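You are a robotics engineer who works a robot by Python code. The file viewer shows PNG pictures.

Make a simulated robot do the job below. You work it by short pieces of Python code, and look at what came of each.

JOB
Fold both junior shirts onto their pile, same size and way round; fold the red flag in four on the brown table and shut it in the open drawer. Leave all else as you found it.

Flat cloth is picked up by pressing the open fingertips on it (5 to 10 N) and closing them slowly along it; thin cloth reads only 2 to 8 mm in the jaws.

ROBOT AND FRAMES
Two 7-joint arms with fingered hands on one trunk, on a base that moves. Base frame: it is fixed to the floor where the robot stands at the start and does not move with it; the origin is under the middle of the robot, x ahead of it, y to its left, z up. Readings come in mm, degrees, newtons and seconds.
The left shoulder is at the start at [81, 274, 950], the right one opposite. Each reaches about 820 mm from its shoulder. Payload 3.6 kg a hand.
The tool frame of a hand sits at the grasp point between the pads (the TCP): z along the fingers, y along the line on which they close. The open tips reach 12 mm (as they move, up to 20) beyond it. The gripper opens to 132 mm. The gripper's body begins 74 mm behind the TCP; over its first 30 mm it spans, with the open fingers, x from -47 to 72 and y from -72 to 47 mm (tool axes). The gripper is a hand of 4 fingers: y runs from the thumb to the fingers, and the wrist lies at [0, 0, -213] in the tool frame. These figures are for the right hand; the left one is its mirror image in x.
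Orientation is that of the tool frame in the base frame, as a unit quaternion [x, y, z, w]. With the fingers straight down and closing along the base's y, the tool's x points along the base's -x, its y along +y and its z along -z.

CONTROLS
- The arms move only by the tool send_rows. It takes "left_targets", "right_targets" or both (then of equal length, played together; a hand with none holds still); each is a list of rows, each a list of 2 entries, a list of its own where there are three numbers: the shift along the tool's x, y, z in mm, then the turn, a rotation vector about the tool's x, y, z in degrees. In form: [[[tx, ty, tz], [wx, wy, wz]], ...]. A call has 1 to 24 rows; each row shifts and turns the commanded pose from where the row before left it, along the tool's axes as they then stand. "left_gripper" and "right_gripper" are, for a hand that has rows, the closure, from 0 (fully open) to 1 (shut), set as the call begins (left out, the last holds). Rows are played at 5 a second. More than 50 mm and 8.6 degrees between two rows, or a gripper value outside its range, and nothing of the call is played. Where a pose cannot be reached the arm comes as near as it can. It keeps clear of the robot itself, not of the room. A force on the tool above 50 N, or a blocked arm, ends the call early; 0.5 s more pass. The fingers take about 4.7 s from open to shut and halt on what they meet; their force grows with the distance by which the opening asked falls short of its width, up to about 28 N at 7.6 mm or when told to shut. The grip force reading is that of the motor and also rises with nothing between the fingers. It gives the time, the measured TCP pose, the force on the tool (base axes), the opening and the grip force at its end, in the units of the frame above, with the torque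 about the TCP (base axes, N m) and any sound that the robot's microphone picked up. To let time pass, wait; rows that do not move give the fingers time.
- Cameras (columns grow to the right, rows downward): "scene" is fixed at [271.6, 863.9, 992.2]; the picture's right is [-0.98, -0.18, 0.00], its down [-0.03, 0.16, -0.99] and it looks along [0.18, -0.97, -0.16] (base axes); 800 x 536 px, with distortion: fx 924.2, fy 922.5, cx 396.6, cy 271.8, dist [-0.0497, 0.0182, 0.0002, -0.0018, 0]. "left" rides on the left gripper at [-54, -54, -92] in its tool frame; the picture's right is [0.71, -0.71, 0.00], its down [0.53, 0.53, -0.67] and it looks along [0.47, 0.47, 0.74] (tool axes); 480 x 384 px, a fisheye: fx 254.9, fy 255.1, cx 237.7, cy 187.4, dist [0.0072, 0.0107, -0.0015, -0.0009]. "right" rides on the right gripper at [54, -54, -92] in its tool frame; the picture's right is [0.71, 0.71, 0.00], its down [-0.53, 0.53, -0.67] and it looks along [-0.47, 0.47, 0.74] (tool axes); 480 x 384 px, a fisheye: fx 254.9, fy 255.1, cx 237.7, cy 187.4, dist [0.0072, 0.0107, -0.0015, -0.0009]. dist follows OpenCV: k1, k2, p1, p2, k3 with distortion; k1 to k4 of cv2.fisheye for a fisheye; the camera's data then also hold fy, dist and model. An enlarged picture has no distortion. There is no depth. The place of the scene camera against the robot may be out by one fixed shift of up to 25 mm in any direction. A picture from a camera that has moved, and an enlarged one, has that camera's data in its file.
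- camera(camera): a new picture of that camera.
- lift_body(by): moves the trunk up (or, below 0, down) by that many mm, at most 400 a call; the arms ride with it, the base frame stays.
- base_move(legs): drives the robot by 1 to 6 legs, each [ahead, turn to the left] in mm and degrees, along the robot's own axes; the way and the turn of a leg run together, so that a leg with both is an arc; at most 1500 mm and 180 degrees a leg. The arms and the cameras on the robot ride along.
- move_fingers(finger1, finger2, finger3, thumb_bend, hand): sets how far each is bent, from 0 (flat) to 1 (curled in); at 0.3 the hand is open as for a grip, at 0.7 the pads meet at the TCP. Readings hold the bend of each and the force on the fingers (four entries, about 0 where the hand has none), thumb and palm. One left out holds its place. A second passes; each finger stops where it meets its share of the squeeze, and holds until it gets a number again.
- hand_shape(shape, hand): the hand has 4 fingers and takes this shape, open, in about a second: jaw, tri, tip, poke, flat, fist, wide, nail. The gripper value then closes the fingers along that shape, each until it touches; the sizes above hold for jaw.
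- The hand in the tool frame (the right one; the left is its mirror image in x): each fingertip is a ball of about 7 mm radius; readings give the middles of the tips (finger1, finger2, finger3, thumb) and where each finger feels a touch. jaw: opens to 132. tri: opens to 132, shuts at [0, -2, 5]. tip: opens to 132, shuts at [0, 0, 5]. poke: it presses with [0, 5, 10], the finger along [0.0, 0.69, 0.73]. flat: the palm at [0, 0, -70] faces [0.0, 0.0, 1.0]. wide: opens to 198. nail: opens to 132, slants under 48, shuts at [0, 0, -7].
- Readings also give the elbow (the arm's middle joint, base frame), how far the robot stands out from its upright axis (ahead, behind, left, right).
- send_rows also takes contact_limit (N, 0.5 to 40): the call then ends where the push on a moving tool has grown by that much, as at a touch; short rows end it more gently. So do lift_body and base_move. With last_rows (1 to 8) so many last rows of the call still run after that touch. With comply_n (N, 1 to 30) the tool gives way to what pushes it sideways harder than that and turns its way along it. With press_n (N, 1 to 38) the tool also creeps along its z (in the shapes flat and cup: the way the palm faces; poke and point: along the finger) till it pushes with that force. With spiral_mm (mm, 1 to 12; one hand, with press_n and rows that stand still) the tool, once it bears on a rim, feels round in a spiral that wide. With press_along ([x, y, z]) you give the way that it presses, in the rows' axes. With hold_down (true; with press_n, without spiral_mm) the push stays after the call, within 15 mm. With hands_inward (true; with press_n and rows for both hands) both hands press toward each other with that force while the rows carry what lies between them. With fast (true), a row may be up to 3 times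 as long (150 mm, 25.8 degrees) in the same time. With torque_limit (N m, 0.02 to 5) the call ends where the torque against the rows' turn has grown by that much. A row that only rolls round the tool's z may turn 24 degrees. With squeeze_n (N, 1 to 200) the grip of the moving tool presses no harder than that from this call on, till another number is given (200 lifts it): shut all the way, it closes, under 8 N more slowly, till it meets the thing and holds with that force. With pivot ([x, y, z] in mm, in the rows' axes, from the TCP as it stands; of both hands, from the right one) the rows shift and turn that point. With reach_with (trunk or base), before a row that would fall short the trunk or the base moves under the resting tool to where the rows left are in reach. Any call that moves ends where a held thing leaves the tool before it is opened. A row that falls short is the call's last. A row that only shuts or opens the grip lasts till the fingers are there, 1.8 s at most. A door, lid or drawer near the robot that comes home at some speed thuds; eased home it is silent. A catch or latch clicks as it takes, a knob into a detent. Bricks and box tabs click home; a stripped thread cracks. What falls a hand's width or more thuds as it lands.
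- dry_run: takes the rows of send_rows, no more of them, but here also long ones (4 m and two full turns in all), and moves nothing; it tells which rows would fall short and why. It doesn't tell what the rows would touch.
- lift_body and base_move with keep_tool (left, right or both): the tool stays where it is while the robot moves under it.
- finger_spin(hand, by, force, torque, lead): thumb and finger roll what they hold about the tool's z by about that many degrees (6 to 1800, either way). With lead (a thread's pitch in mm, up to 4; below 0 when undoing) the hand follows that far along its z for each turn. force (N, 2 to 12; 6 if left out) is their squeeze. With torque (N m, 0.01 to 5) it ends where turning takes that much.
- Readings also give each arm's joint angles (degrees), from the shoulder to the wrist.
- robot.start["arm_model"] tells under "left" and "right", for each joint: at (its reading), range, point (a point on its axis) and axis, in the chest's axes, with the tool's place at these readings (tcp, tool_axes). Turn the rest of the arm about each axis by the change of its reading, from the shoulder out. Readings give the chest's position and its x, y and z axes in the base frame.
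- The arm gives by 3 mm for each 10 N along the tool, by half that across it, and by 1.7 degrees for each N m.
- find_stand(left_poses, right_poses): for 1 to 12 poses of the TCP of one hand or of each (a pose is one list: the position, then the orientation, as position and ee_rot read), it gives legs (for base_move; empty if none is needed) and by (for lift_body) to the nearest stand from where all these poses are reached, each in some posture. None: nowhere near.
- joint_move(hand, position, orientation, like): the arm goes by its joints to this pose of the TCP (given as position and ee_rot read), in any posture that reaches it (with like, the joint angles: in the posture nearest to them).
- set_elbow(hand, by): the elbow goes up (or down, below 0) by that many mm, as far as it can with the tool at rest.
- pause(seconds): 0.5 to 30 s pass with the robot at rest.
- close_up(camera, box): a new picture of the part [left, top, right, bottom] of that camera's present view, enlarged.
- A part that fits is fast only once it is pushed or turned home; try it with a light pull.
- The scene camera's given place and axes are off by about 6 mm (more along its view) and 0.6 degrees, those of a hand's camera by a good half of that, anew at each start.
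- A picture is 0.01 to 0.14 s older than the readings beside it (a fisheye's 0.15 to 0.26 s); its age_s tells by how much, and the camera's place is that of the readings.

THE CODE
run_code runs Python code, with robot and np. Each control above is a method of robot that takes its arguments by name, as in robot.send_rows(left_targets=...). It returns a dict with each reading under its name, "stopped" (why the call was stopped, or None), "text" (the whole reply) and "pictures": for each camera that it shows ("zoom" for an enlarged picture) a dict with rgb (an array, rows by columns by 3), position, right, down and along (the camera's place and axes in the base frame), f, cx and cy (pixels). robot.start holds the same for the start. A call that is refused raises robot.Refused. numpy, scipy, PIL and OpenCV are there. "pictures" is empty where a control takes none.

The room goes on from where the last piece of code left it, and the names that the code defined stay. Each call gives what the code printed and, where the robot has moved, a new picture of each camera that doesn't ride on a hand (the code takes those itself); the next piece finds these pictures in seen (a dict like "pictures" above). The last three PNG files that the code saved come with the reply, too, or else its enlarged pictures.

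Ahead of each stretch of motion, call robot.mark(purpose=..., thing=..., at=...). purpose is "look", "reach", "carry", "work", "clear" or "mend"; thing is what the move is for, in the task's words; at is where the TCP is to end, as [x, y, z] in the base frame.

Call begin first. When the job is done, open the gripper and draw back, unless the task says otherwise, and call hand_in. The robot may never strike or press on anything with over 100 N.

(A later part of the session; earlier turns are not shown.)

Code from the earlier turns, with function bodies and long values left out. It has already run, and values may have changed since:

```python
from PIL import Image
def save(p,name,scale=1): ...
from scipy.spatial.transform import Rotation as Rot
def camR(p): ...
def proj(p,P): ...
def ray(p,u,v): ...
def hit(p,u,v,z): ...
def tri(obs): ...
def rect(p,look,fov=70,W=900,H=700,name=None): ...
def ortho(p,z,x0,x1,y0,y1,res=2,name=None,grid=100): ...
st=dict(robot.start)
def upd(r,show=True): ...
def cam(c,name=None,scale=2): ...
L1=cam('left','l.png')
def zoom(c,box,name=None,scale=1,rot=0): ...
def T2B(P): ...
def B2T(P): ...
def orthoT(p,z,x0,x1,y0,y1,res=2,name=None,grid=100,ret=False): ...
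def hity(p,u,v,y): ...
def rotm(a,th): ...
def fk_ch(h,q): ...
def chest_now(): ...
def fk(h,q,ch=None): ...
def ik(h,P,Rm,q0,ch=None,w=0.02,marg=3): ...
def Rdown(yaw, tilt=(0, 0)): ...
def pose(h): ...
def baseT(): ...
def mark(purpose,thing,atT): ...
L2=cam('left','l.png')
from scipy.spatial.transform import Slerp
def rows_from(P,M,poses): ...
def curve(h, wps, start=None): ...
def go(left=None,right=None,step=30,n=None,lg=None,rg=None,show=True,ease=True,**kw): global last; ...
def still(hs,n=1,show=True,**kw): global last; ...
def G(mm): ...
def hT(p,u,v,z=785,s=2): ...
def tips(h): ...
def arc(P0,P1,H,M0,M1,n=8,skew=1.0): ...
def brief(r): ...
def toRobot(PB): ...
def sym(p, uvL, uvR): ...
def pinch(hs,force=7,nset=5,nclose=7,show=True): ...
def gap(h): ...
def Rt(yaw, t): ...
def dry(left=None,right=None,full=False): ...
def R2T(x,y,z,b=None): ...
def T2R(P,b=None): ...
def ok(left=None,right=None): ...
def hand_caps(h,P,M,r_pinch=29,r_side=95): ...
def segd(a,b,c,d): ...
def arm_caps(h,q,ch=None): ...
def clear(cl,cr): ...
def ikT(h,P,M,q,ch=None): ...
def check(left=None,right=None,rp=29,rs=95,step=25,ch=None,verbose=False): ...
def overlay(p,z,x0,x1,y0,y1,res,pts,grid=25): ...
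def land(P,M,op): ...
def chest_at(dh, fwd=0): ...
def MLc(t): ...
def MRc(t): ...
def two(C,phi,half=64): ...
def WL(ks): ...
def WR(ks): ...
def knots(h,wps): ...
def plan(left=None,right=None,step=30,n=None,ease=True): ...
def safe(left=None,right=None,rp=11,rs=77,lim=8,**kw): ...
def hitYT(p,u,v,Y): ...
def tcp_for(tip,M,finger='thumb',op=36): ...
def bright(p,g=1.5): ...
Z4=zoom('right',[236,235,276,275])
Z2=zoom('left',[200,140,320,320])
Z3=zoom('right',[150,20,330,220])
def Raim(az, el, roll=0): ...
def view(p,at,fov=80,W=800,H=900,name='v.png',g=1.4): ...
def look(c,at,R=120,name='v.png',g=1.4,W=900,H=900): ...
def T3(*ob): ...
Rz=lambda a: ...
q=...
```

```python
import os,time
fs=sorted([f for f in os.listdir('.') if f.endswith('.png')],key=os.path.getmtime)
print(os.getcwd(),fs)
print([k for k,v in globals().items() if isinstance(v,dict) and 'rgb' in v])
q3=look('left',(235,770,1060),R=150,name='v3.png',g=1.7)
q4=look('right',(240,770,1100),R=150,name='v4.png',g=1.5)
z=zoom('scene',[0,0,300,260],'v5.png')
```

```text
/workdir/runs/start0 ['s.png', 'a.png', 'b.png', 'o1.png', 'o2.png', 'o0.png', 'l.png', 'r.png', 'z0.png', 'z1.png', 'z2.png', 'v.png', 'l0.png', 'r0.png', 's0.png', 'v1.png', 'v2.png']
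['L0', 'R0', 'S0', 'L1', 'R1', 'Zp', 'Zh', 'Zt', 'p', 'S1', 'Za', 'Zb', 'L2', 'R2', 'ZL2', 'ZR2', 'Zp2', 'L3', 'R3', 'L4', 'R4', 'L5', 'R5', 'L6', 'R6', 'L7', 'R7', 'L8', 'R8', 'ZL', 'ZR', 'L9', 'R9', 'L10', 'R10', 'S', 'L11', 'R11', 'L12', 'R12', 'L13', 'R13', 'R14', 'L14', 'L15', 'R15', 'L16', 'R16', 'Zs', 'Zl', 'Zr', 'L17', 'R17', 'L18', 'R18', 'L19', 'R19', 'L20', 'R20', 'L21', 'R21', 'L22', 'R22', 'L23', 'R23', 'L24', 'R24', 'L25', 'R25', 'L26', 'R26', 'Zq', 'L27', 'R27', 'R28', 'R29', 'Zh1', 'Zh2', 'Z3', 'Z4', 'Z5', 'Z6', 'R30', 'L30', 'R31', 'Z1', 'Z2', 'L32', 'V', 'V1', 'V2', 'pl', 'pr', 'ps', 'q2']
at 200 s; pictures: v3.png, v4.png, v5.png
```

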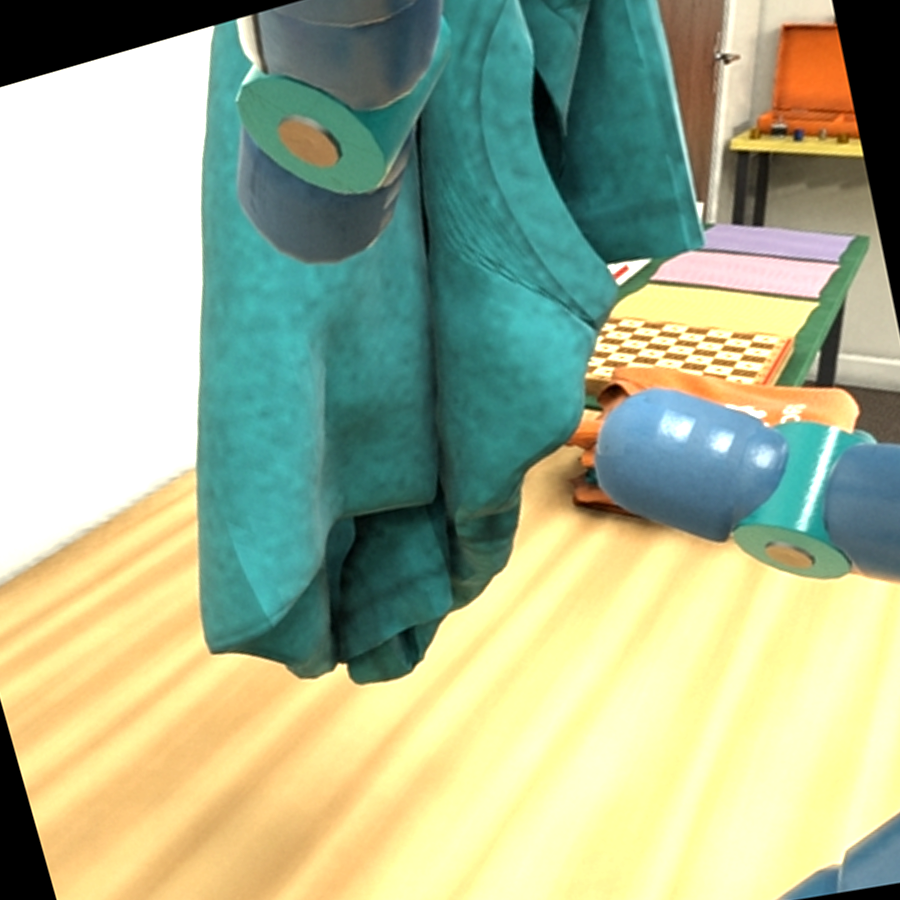

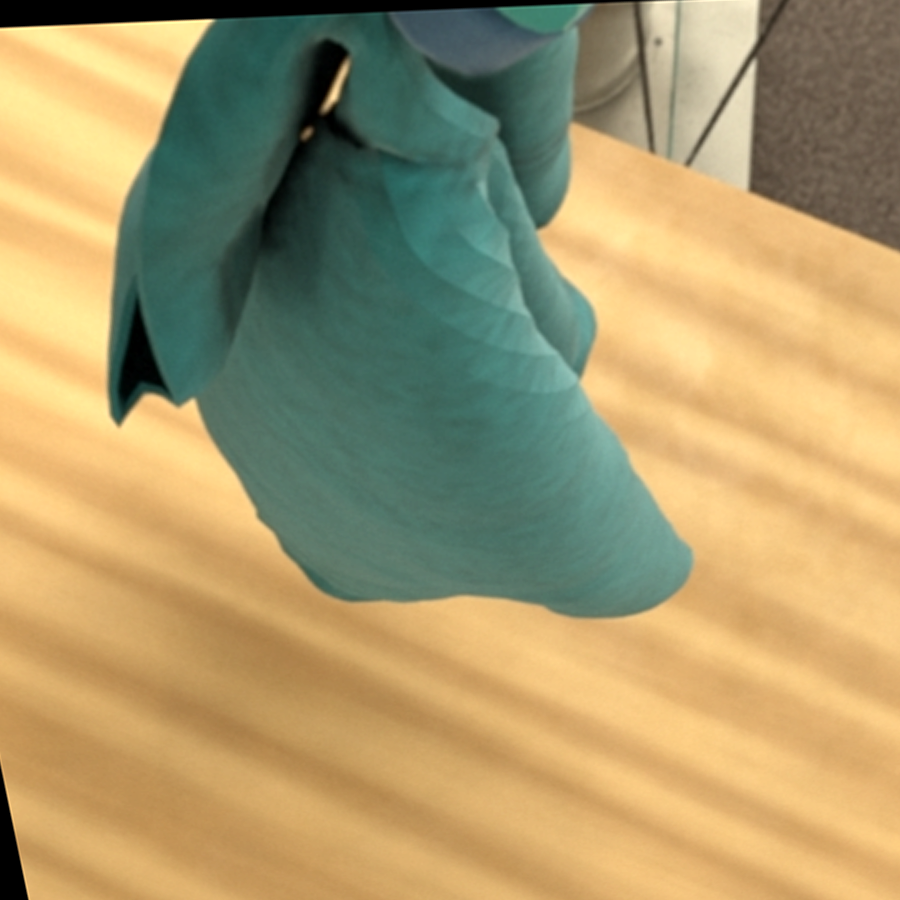

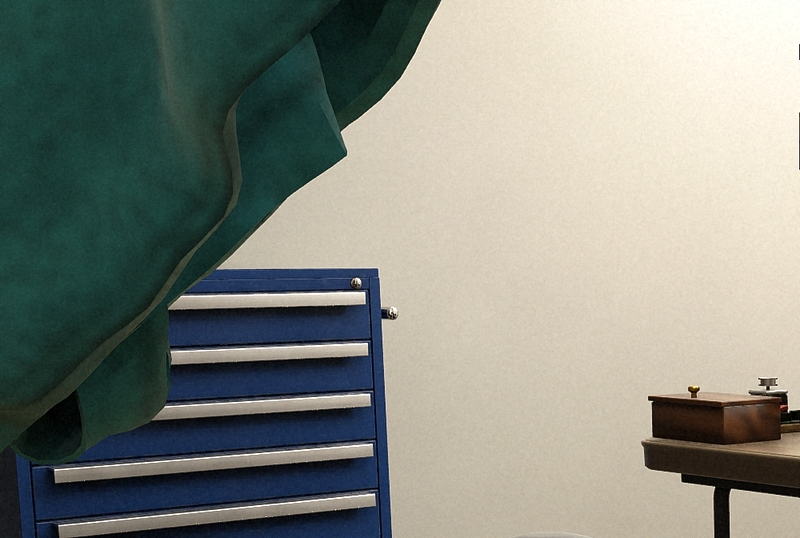

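```python
def mosaic(names,name,h=600,g=1.5):
    ims=[]
    for n in names:
        p=globals()[n]; im=Image.fromarray(bright(p,g)['rgb'] if isinstance(bright(p,g),dict) else bright(p,g)); ims.append(im.resize((int(im.width*h/im.height),h),Image.LANCZOS))
        print(n,p['rgb'].shape,B2T(p['position']).round())
    W=sum(i.width for i in ims); o=Image.new('RGB',(W,h)); x=0
    for i in ims: o.paste(i,(x,0)); x+=i.width
    o.save(name)
mosaic(['V','V1','V2'],'m1.png',700,1.0)
mosaic(['Z1','Z2'],'m2.png',700,1.5)
mosaic(['Z3','Z4'],'m3.png',700,1.5)
```

```text
V (900, 800, 3) [  91. 1087. 1206.]
V1 (900, 900, 3) [  91. 1087. 1206.]
V2 (900, 900, 3) [  91. 1087. 1206.]
Z1 (538, 800, 3) [ 418. 1117.  992.]
Z2 (480, 480, 3) [ 221. 1184. 1476.]
Z3 (480, 480, 3) [ 281.  787. 1544.]
Z4 (480, 480, 3) [ 193.  602. 1071.]
at 200 s; pictures: m2.png, m3.png
```

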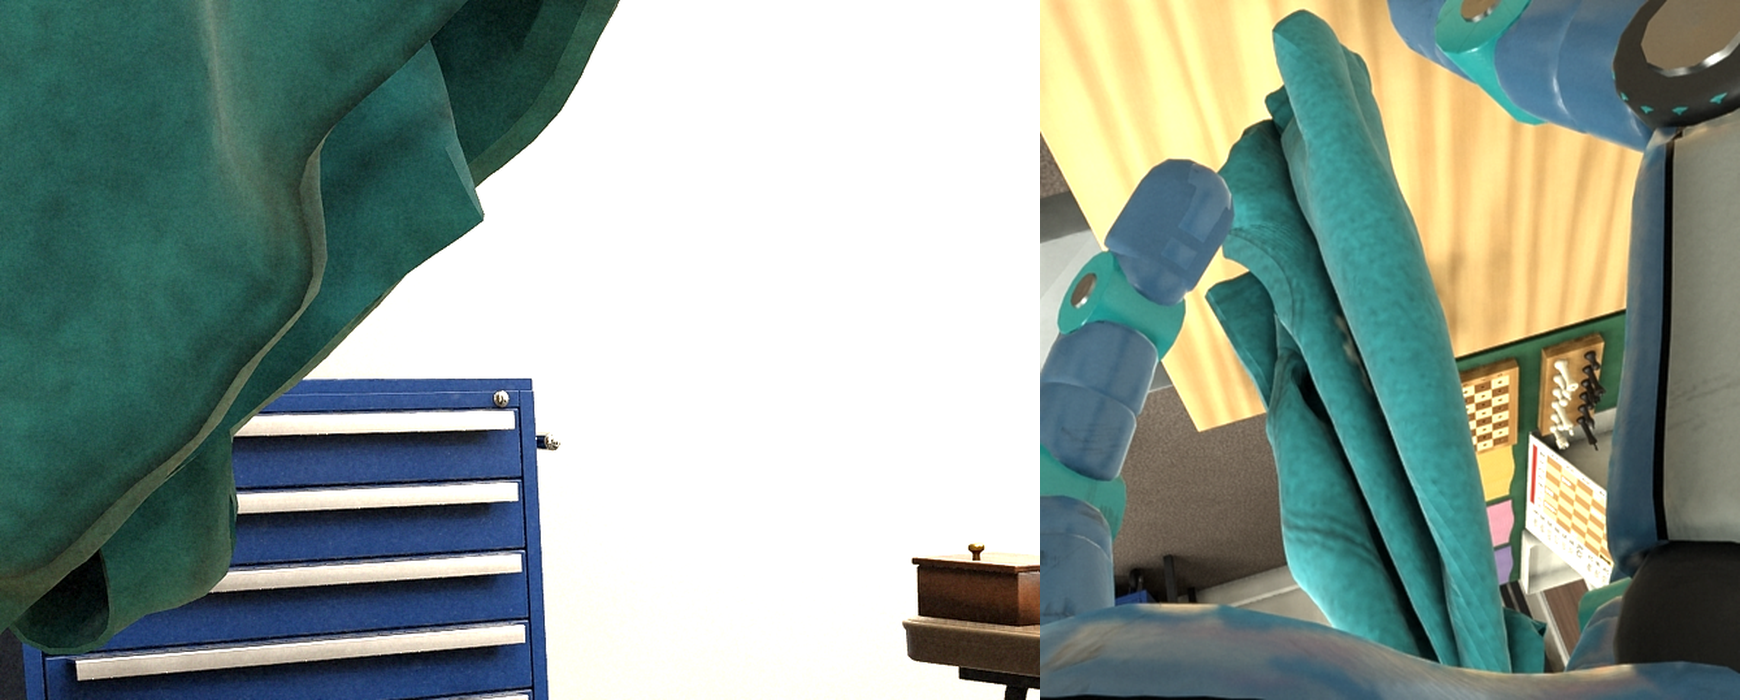

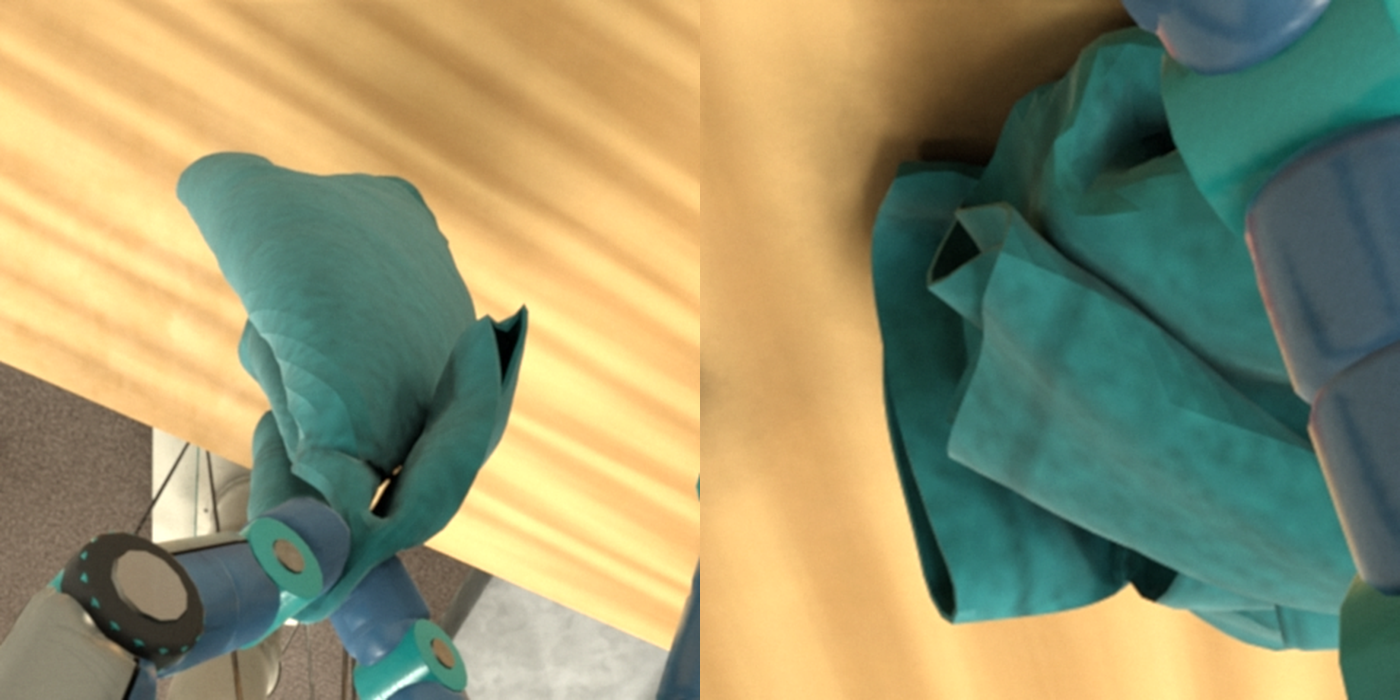

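View /workdir/runs/start0/m1.png

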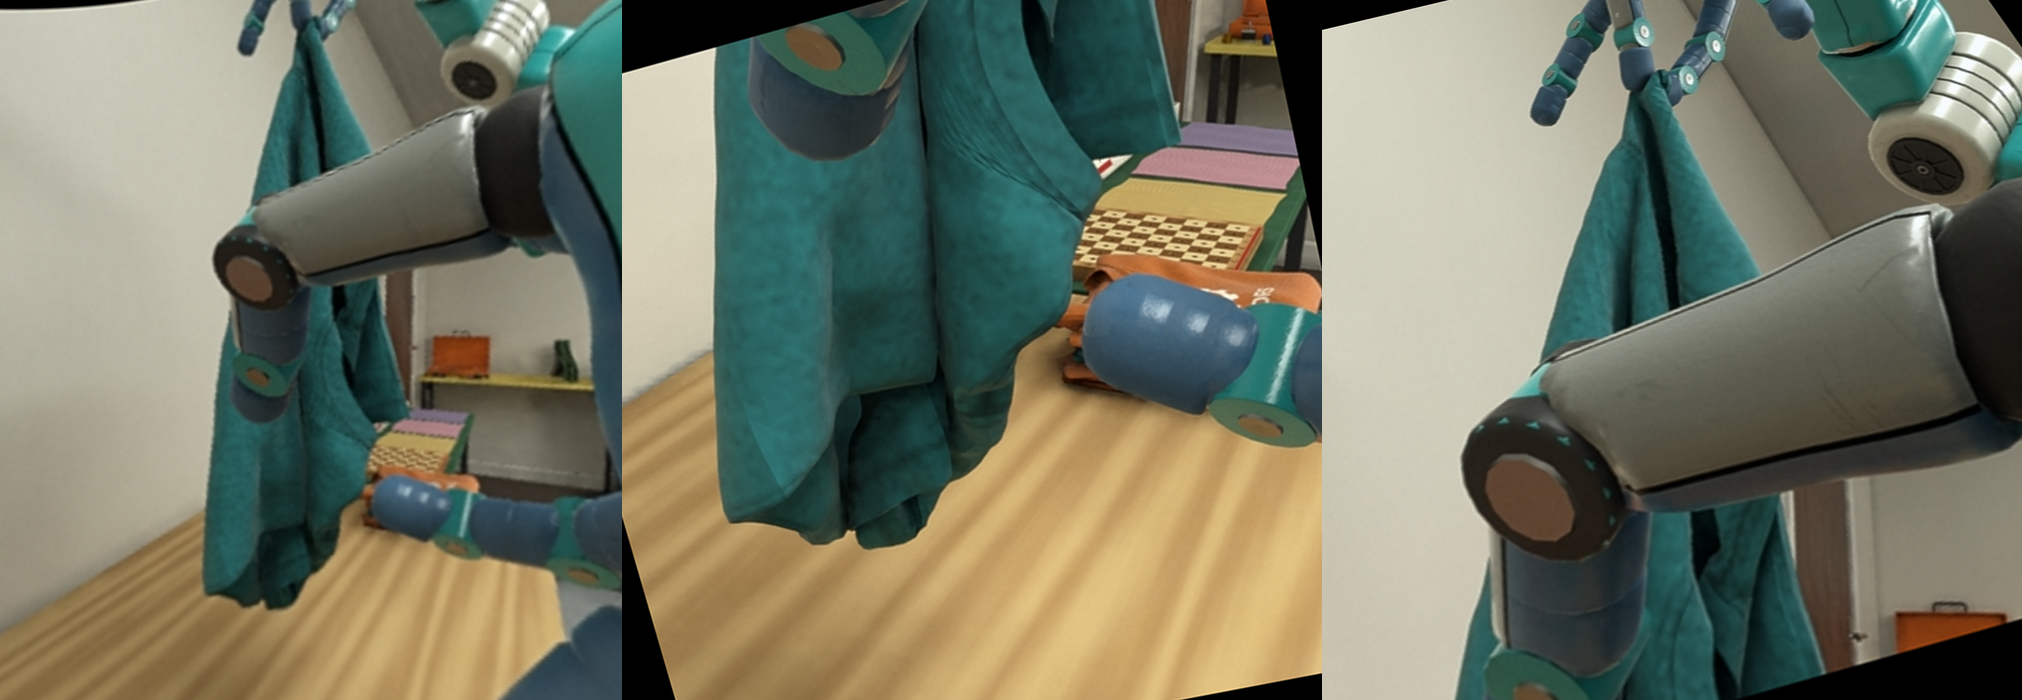

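```python
def ray_T(p,u,v,s=1):
    o=p['position']; d=ray(p,u/s,v/s); d=d[1] if isinstance(d,tuple) else d
    return B2T(o),B2T(o+d)-B2T(o)
# tube corner seen from above: draw its ray into the left view
def draw_rays(dst,src,uvs,name,s=1,rng=(60,700)):
    im=Image.fromarray(bright(dst,1.6)['rgb'] if isinstance(bright(dst,1.6),dict) else bright(dst,1.6)); dr=ImageDraw.Draw(im)
    for (u,v),c in zip(uvs,['red','blue','magenta','yellow','cyan','black']):
        o,d=ray_T(src,u,v,s); d/=np.linalg.norm(d)
        for t in np.arange(rng[0],rng[1],20):
            X=o+t*d; w=proj(dst,np.array([T2B(X)]))[0]
            dr.ellipse([w[0]-2,w[1]-2,w[0]+2,w[1]+2],fill=c)
            if t%100==0: dr.text((w[0]+4,w[1]),str(X.round().astype(int)),fill=c)
    im.save(name)
from PIL import ImageDraw
Vq=look('left',(230,760,1190),R=260,name='v1.png',g=1.6)
draw_rays(Vq,Z3,[(525,305),(485,318),(185,185),(410,182)],'m1.png',s=700/480)
mosaic(['Z5','Z6'],'m2.png',700,1.5)
```

```text
Z5 (480, 480, 3) [ 195.  933. 1058.]
Z6 (480, 480, 3) [ 193.  602. 1071.]
at 200 s; pictures: v1.png, m1.png, m2.png
```

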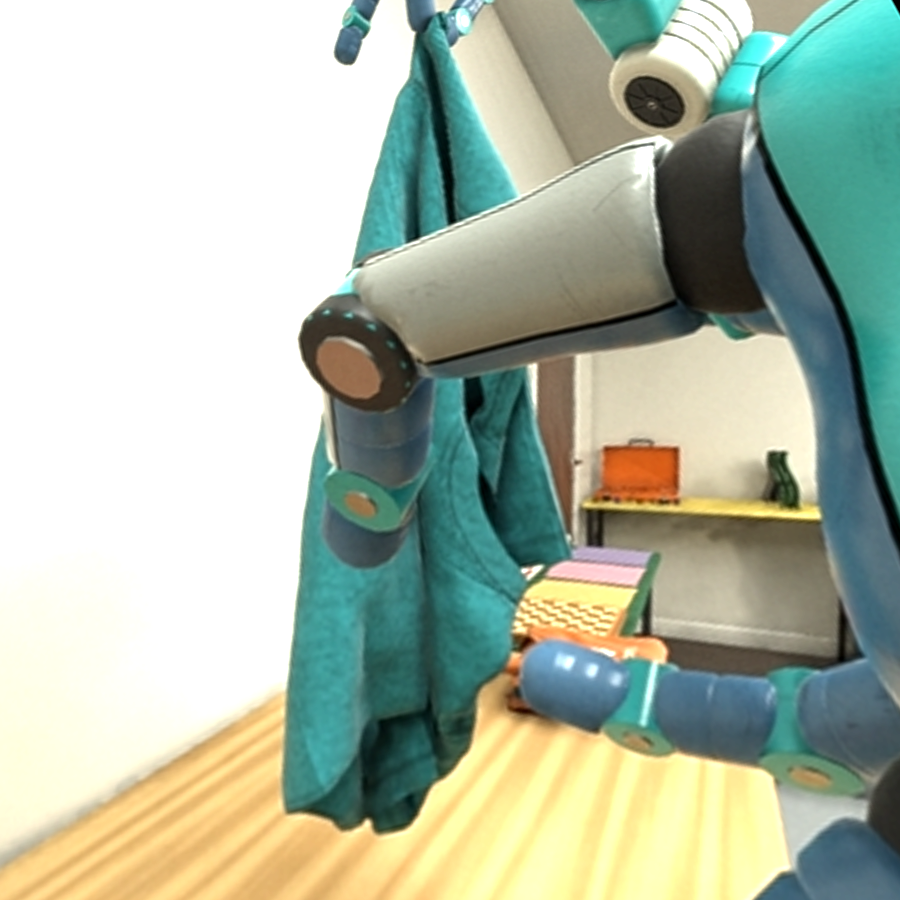

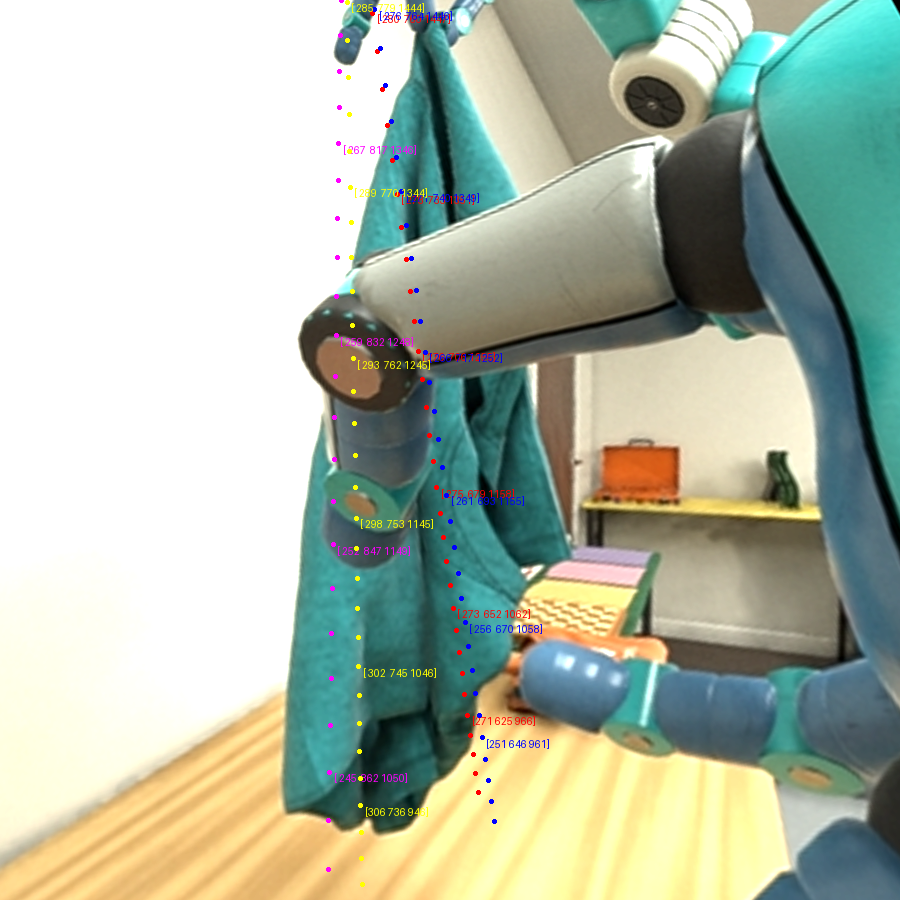

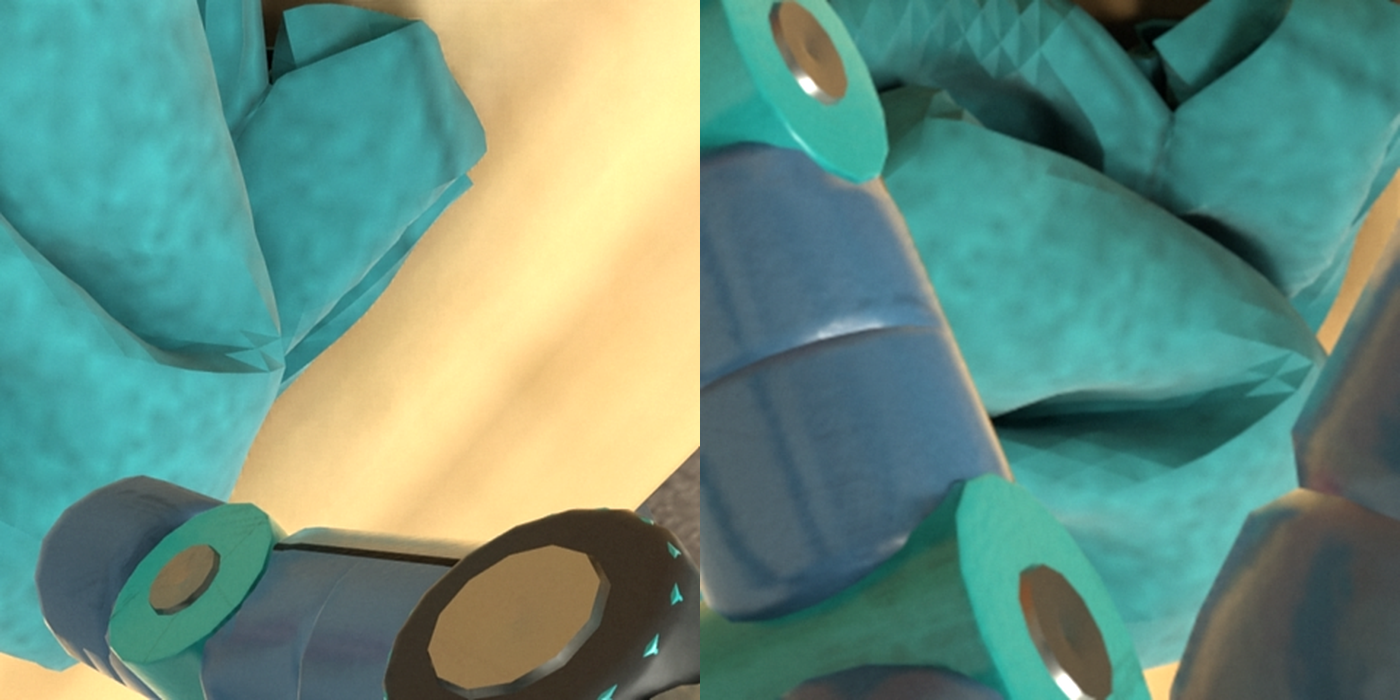

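```python
for n in ['L0','R0','L1','R1','L2','R2','L3','R3','L4','R4','L5','R5','L6','R6','L7','R7','L8','R8','L9','R9','L10','R10','L11','R11','L12','R12']:
    print(n,B2T(globals()[n]['position']).round(),end='; ')
def sheet(names,name,w=400,cols=4):
    rows=int(np.ceil(len(names)/cols)); o=Image.new('RGB',(w*cols,int(w*0.8)*rows)); d=ImageDraw.Draw(o)
    for i,n in enumerate(names):
        im=Image.fromarray(globals()[n]['rgb']).resize((w,int(w*0.8))); o.paste(im,((i%cols)*w,(i//cols)*int(w*0.8))); d.text(((i%cols)*w+20,(i//cols)*int(w*0.8)+20),n,fill='red')
    o.save(name)
sheet(['L1','R1','L2','R2','L3','R3','L4','R4','L5','R5','L6','R6','L7','R7','L8','R8'],'m1.png')
sheet(['L9','R9','L10','R10','L11','R11','L12','R12','L13','R13','L14','R14','L15','R15','L16','R16'],'m2.png')
sheet(['L24','R24','L25','R25','L26','R26','L27','R27','R28','R29','L30','R30','R31','L32'],'m3.png')
```

```text
L0 [ -76.  426. 1007.]; R0 [-529.  243.  964.]; L1 [ -76.  426. 1406.]; R1 [-529.  242. 1364.]; L2 [ 136.  539. 1407.]; R2 [-160.  152. 1365.]; L3 [ 137.  539. 1027.]; R3 [-159.  153.  985.]; L4 [154. 735. 943.]; R4 [269. 321. 942.]; L5 [155. 737. 887.]; R5 [269. 324. 890.]; L6 [154. 736. 887.]; R6 [269. 324. 890.]; L7 [ 85. 737. 896.]; R7 [198. 329. 897.]; L8 [  5. 739. 900.]; R8 [116. 331. 899.]; L9 [284. 737. 908.]; R9 [163. 276. 905.]; L10 [347. 734. 921.]; R10 [218. 270. 916.]; L11 [510. 787. 992.]; R11 [416. 320. 993.]; L12 [518. 742. 886.]; R12 [411. 288. 888.];
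at 200 s; pictures: m1.png, m2.png, m3.png
```

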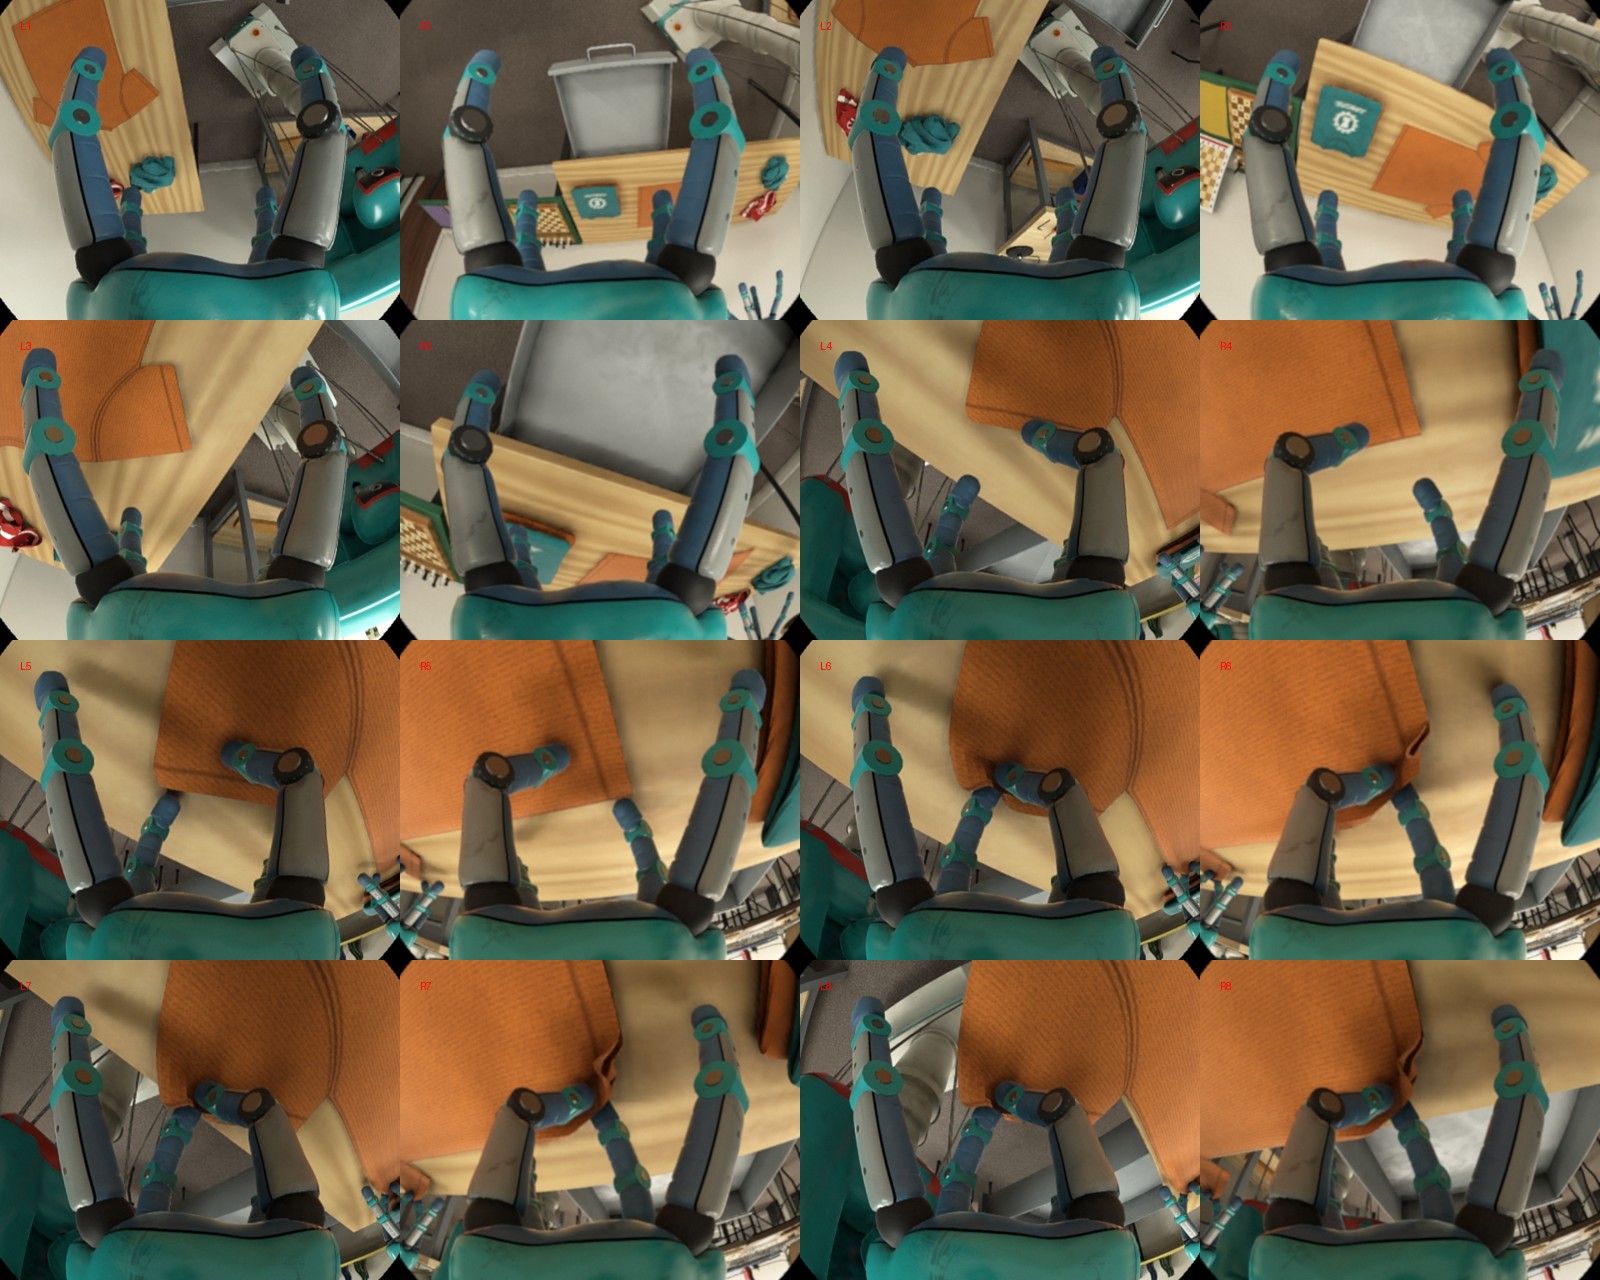

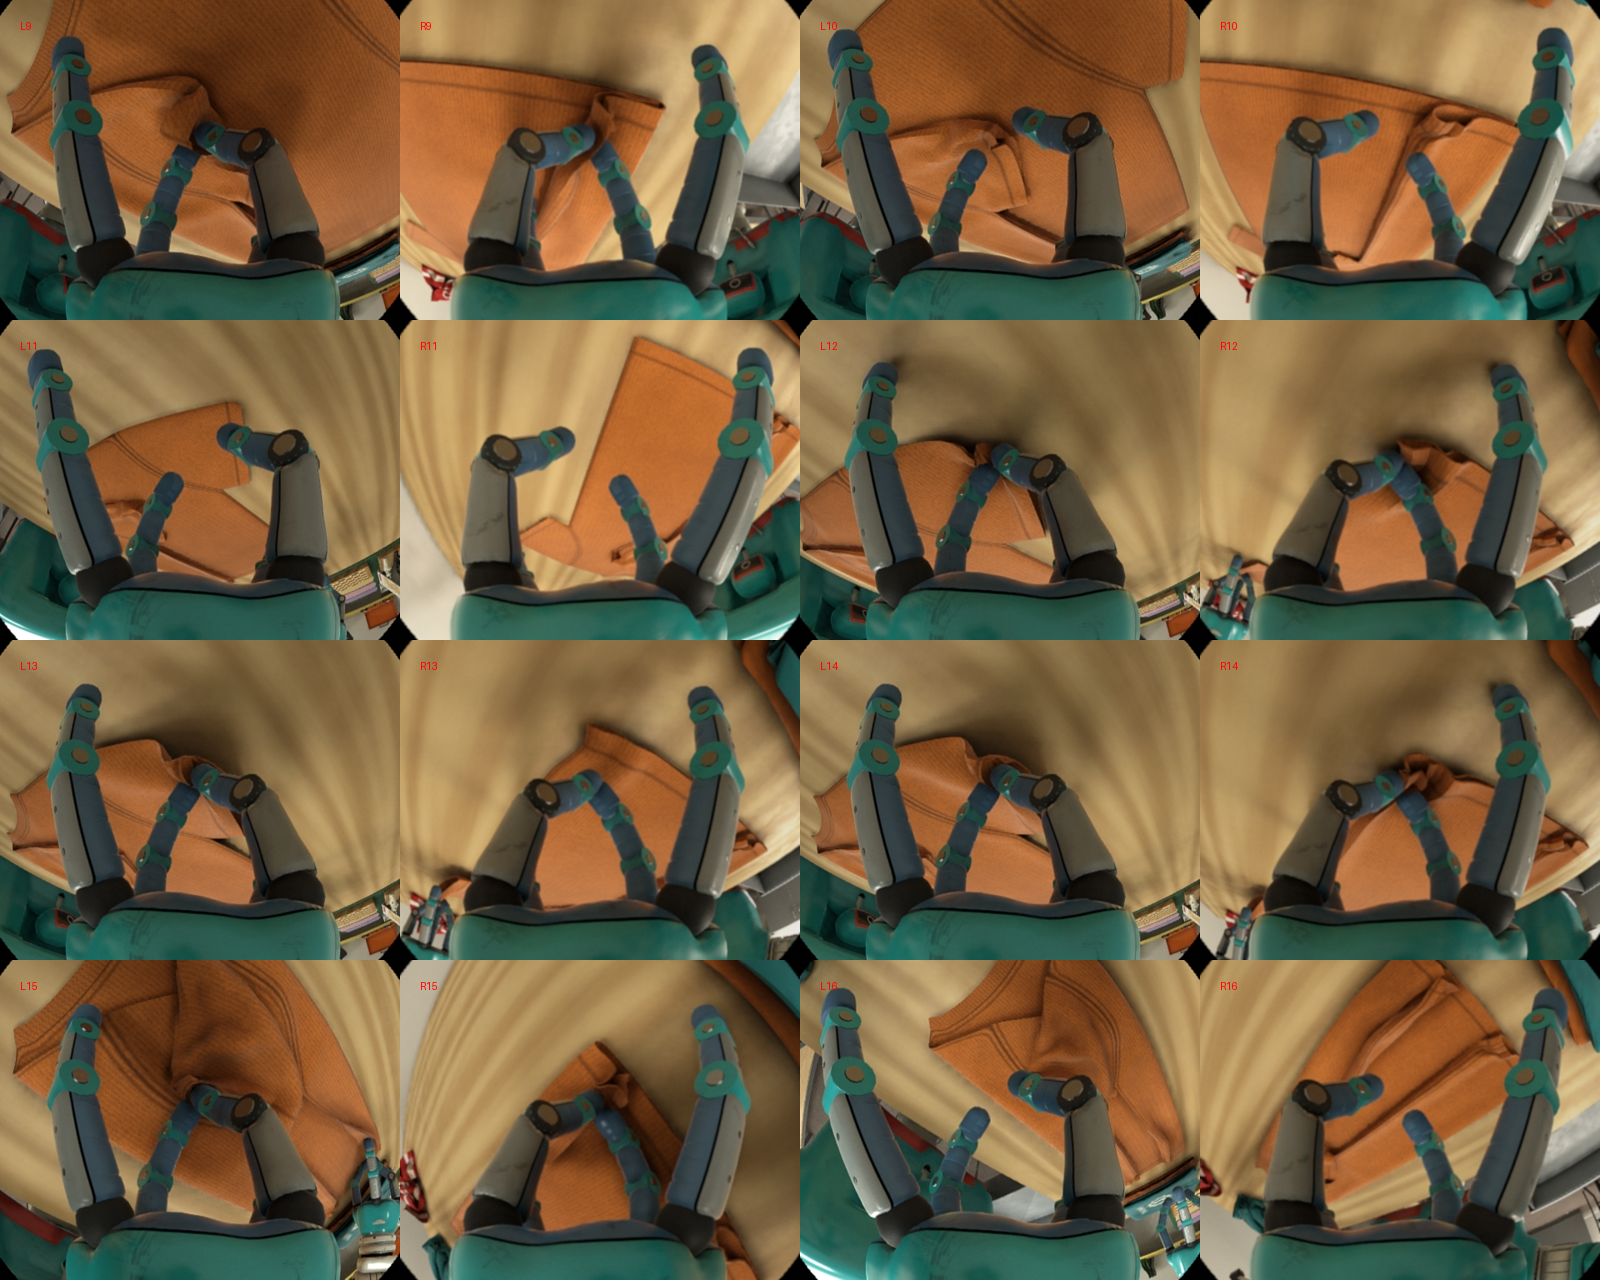

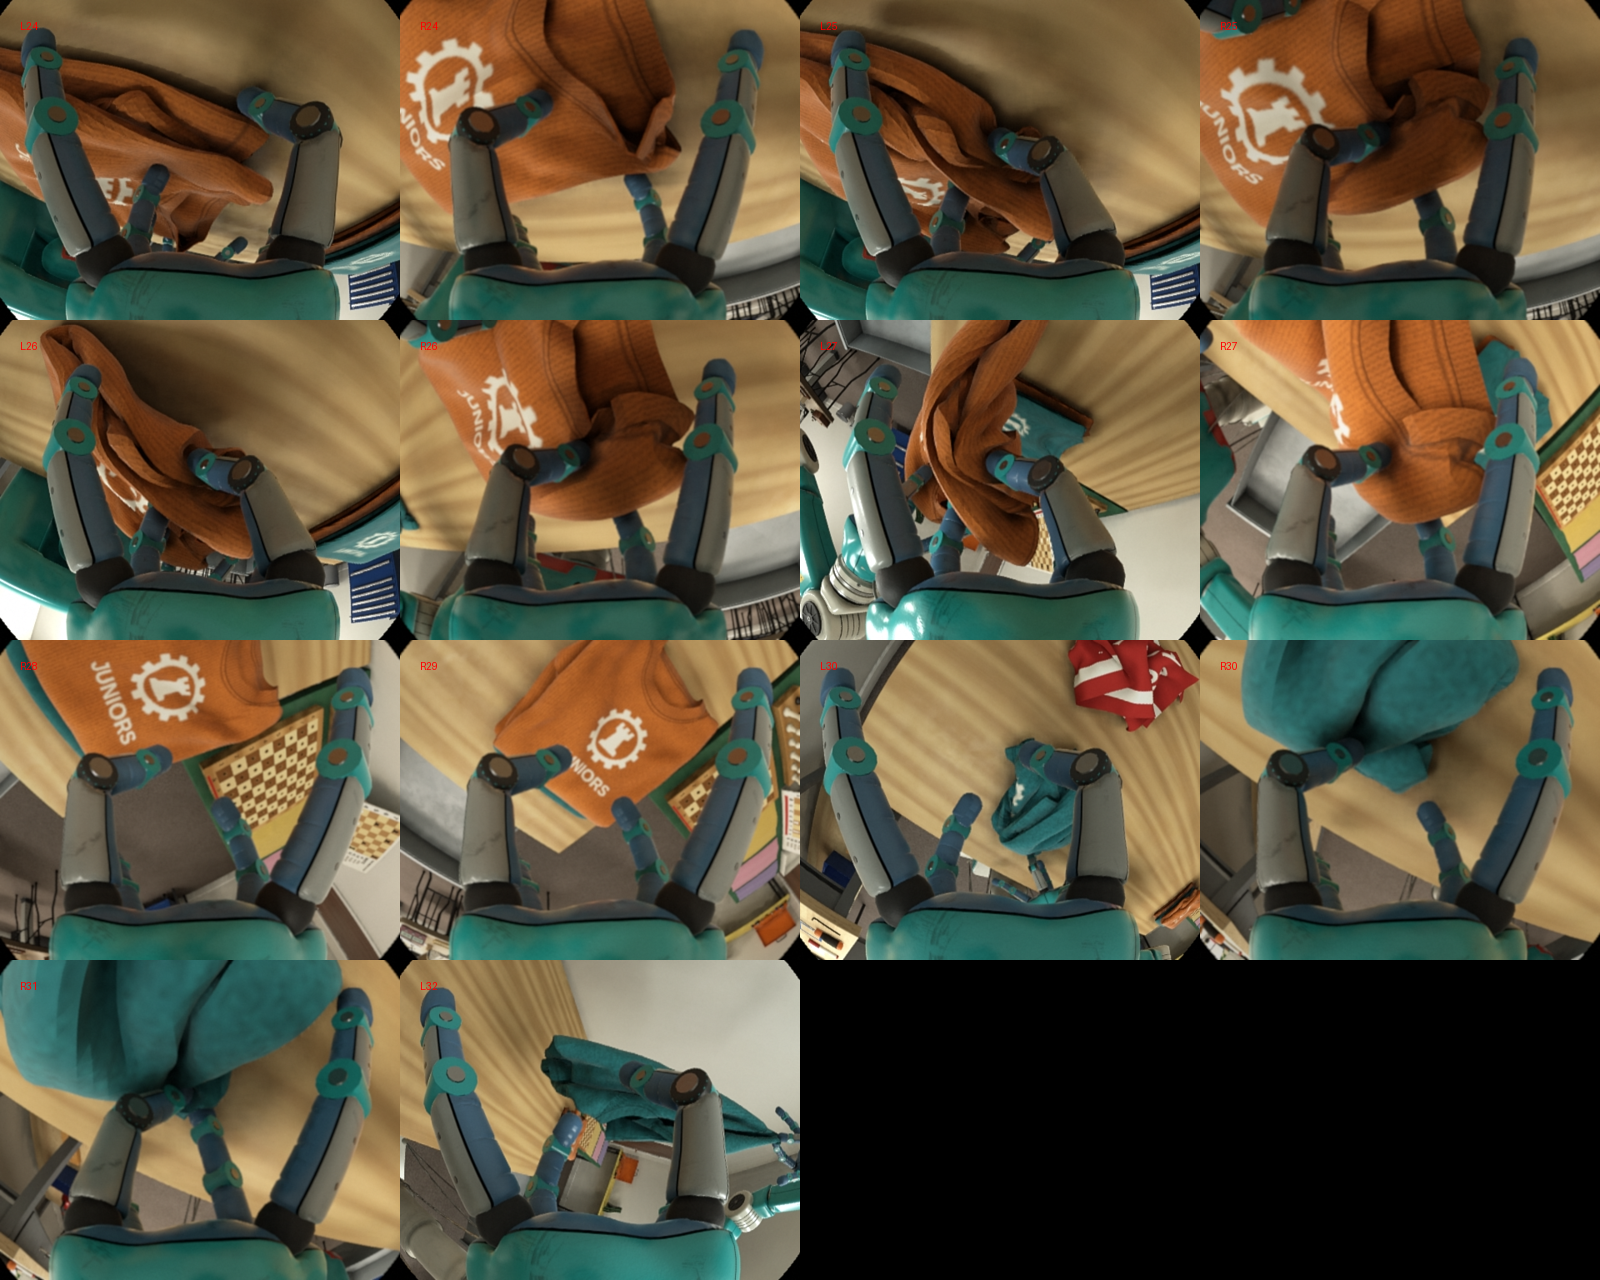

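```python
orthoT(L2,785,0,700,250,1100,1.3,'m1.png',50)
orthoT(L1,785,0,700,250,1100,1.3,'m2.png',50)
zz=rect(Z4,T2B([190,850,790])-Z4['position'],40,900,900) if False else None
Image.fromarray(bright(Z4,1.6)['rgb']).resize((1000,1000),Image.LANCZOS).save('m3.png')
```

```text
at 200 s; pictures: m1.png, m2.png, m3.png
```

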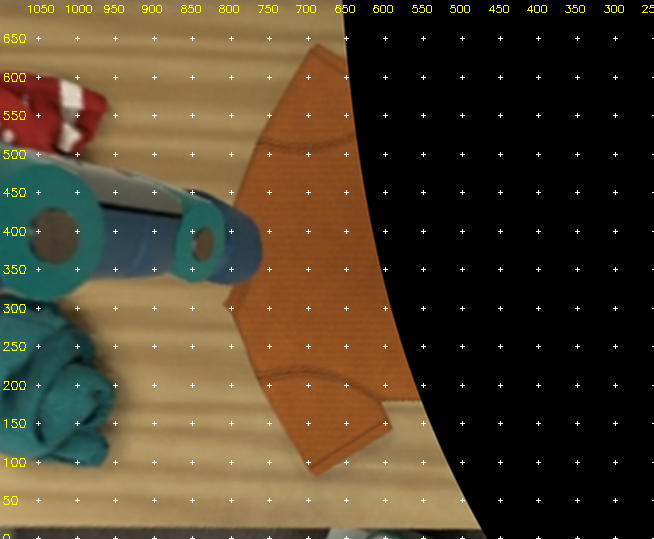

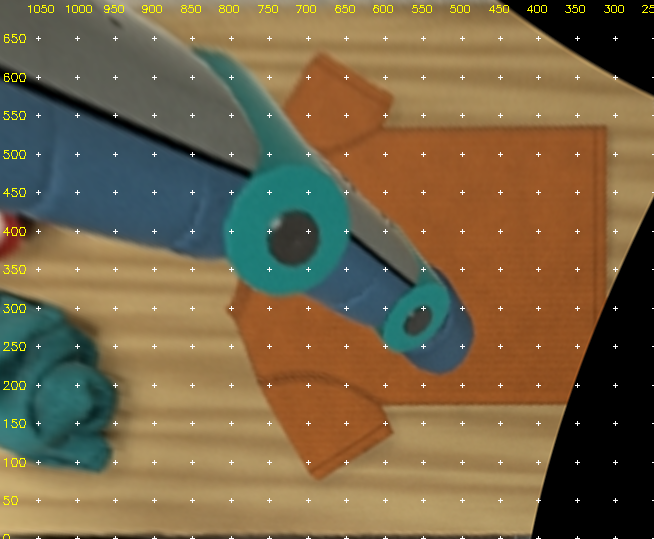

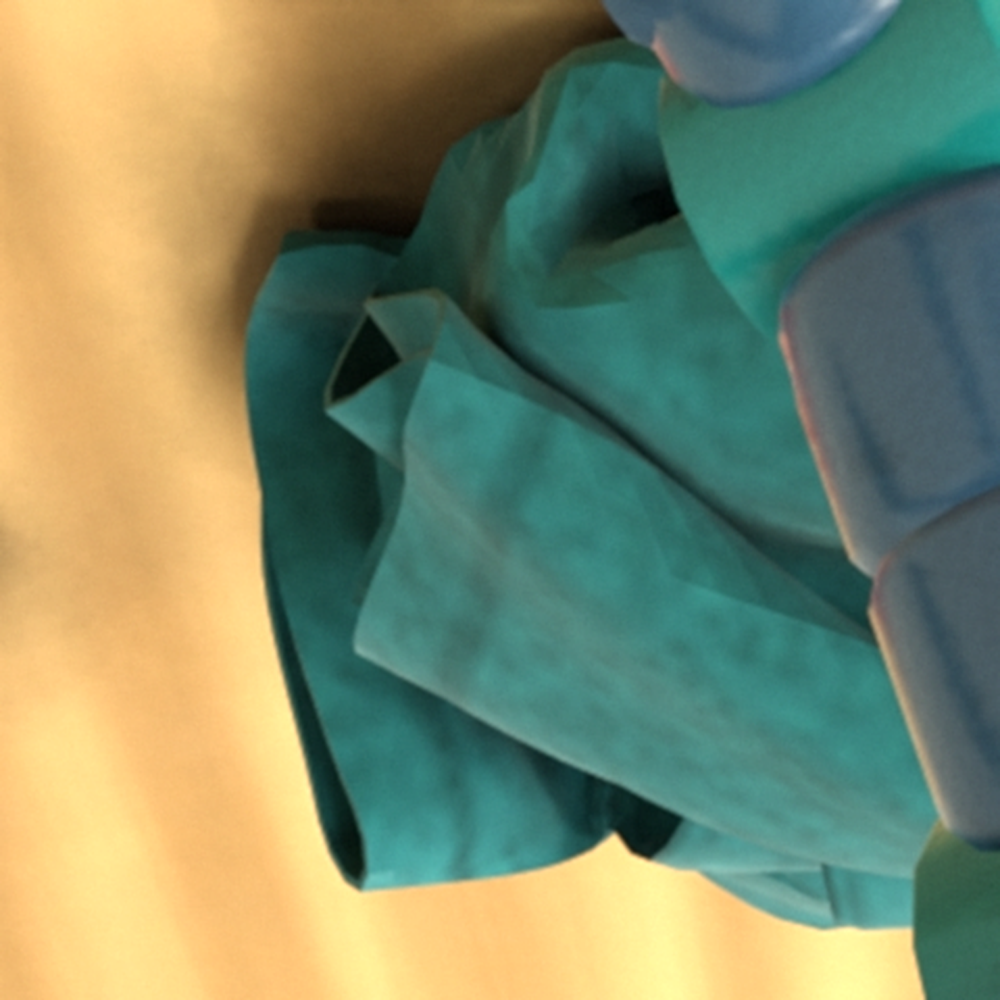

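```python
im=Image.fromarray(bright(Z2,1.6)['rgb']).crop((80,130,240,330)).resize((800,1000),Image.LANCZOS); im.save('m1.png')
qf=look('left',(180,750,1160),R=75,name='m2.png',g=1.8)
def line3(pa,a1,a2,pb,b1,b2):
    n=[]
    for p,u1,u2 in ((pa,a1,a2),(pb,b1,b2)):
        d1=ray_T(p,*u1)[1]; d2=ray_T(p,*u2)[1]; n.append(np.cross(d1,d2)/np.linalg.norm(np.cross(d1,d2)))
    d=np.cross(*n); return (d/np.linalg.norm(d)).round(2), np.degrees(np.arcsin(np.linalg.norm(d))).round(1)
print(T3((q3,705,248,1),(Z2,115,199,1)))
print(line3(q3,(705,248),(605,262),Z2,(115,199),(144,185)),line3(q3,(705,248),(657,0),Z2,(115,199),(158,274)))
```

```text
(array([ 163.3,  743.9, 1128.3]), array([1.9, 1.9]))
(array([ 0.97, -0.02, -0.23]), np.float64(29.1)) (array([-0.25, -0.1 , -0.96]), np.float64(9.9))
at 200 s; pictures: m1.png, m2.png
```

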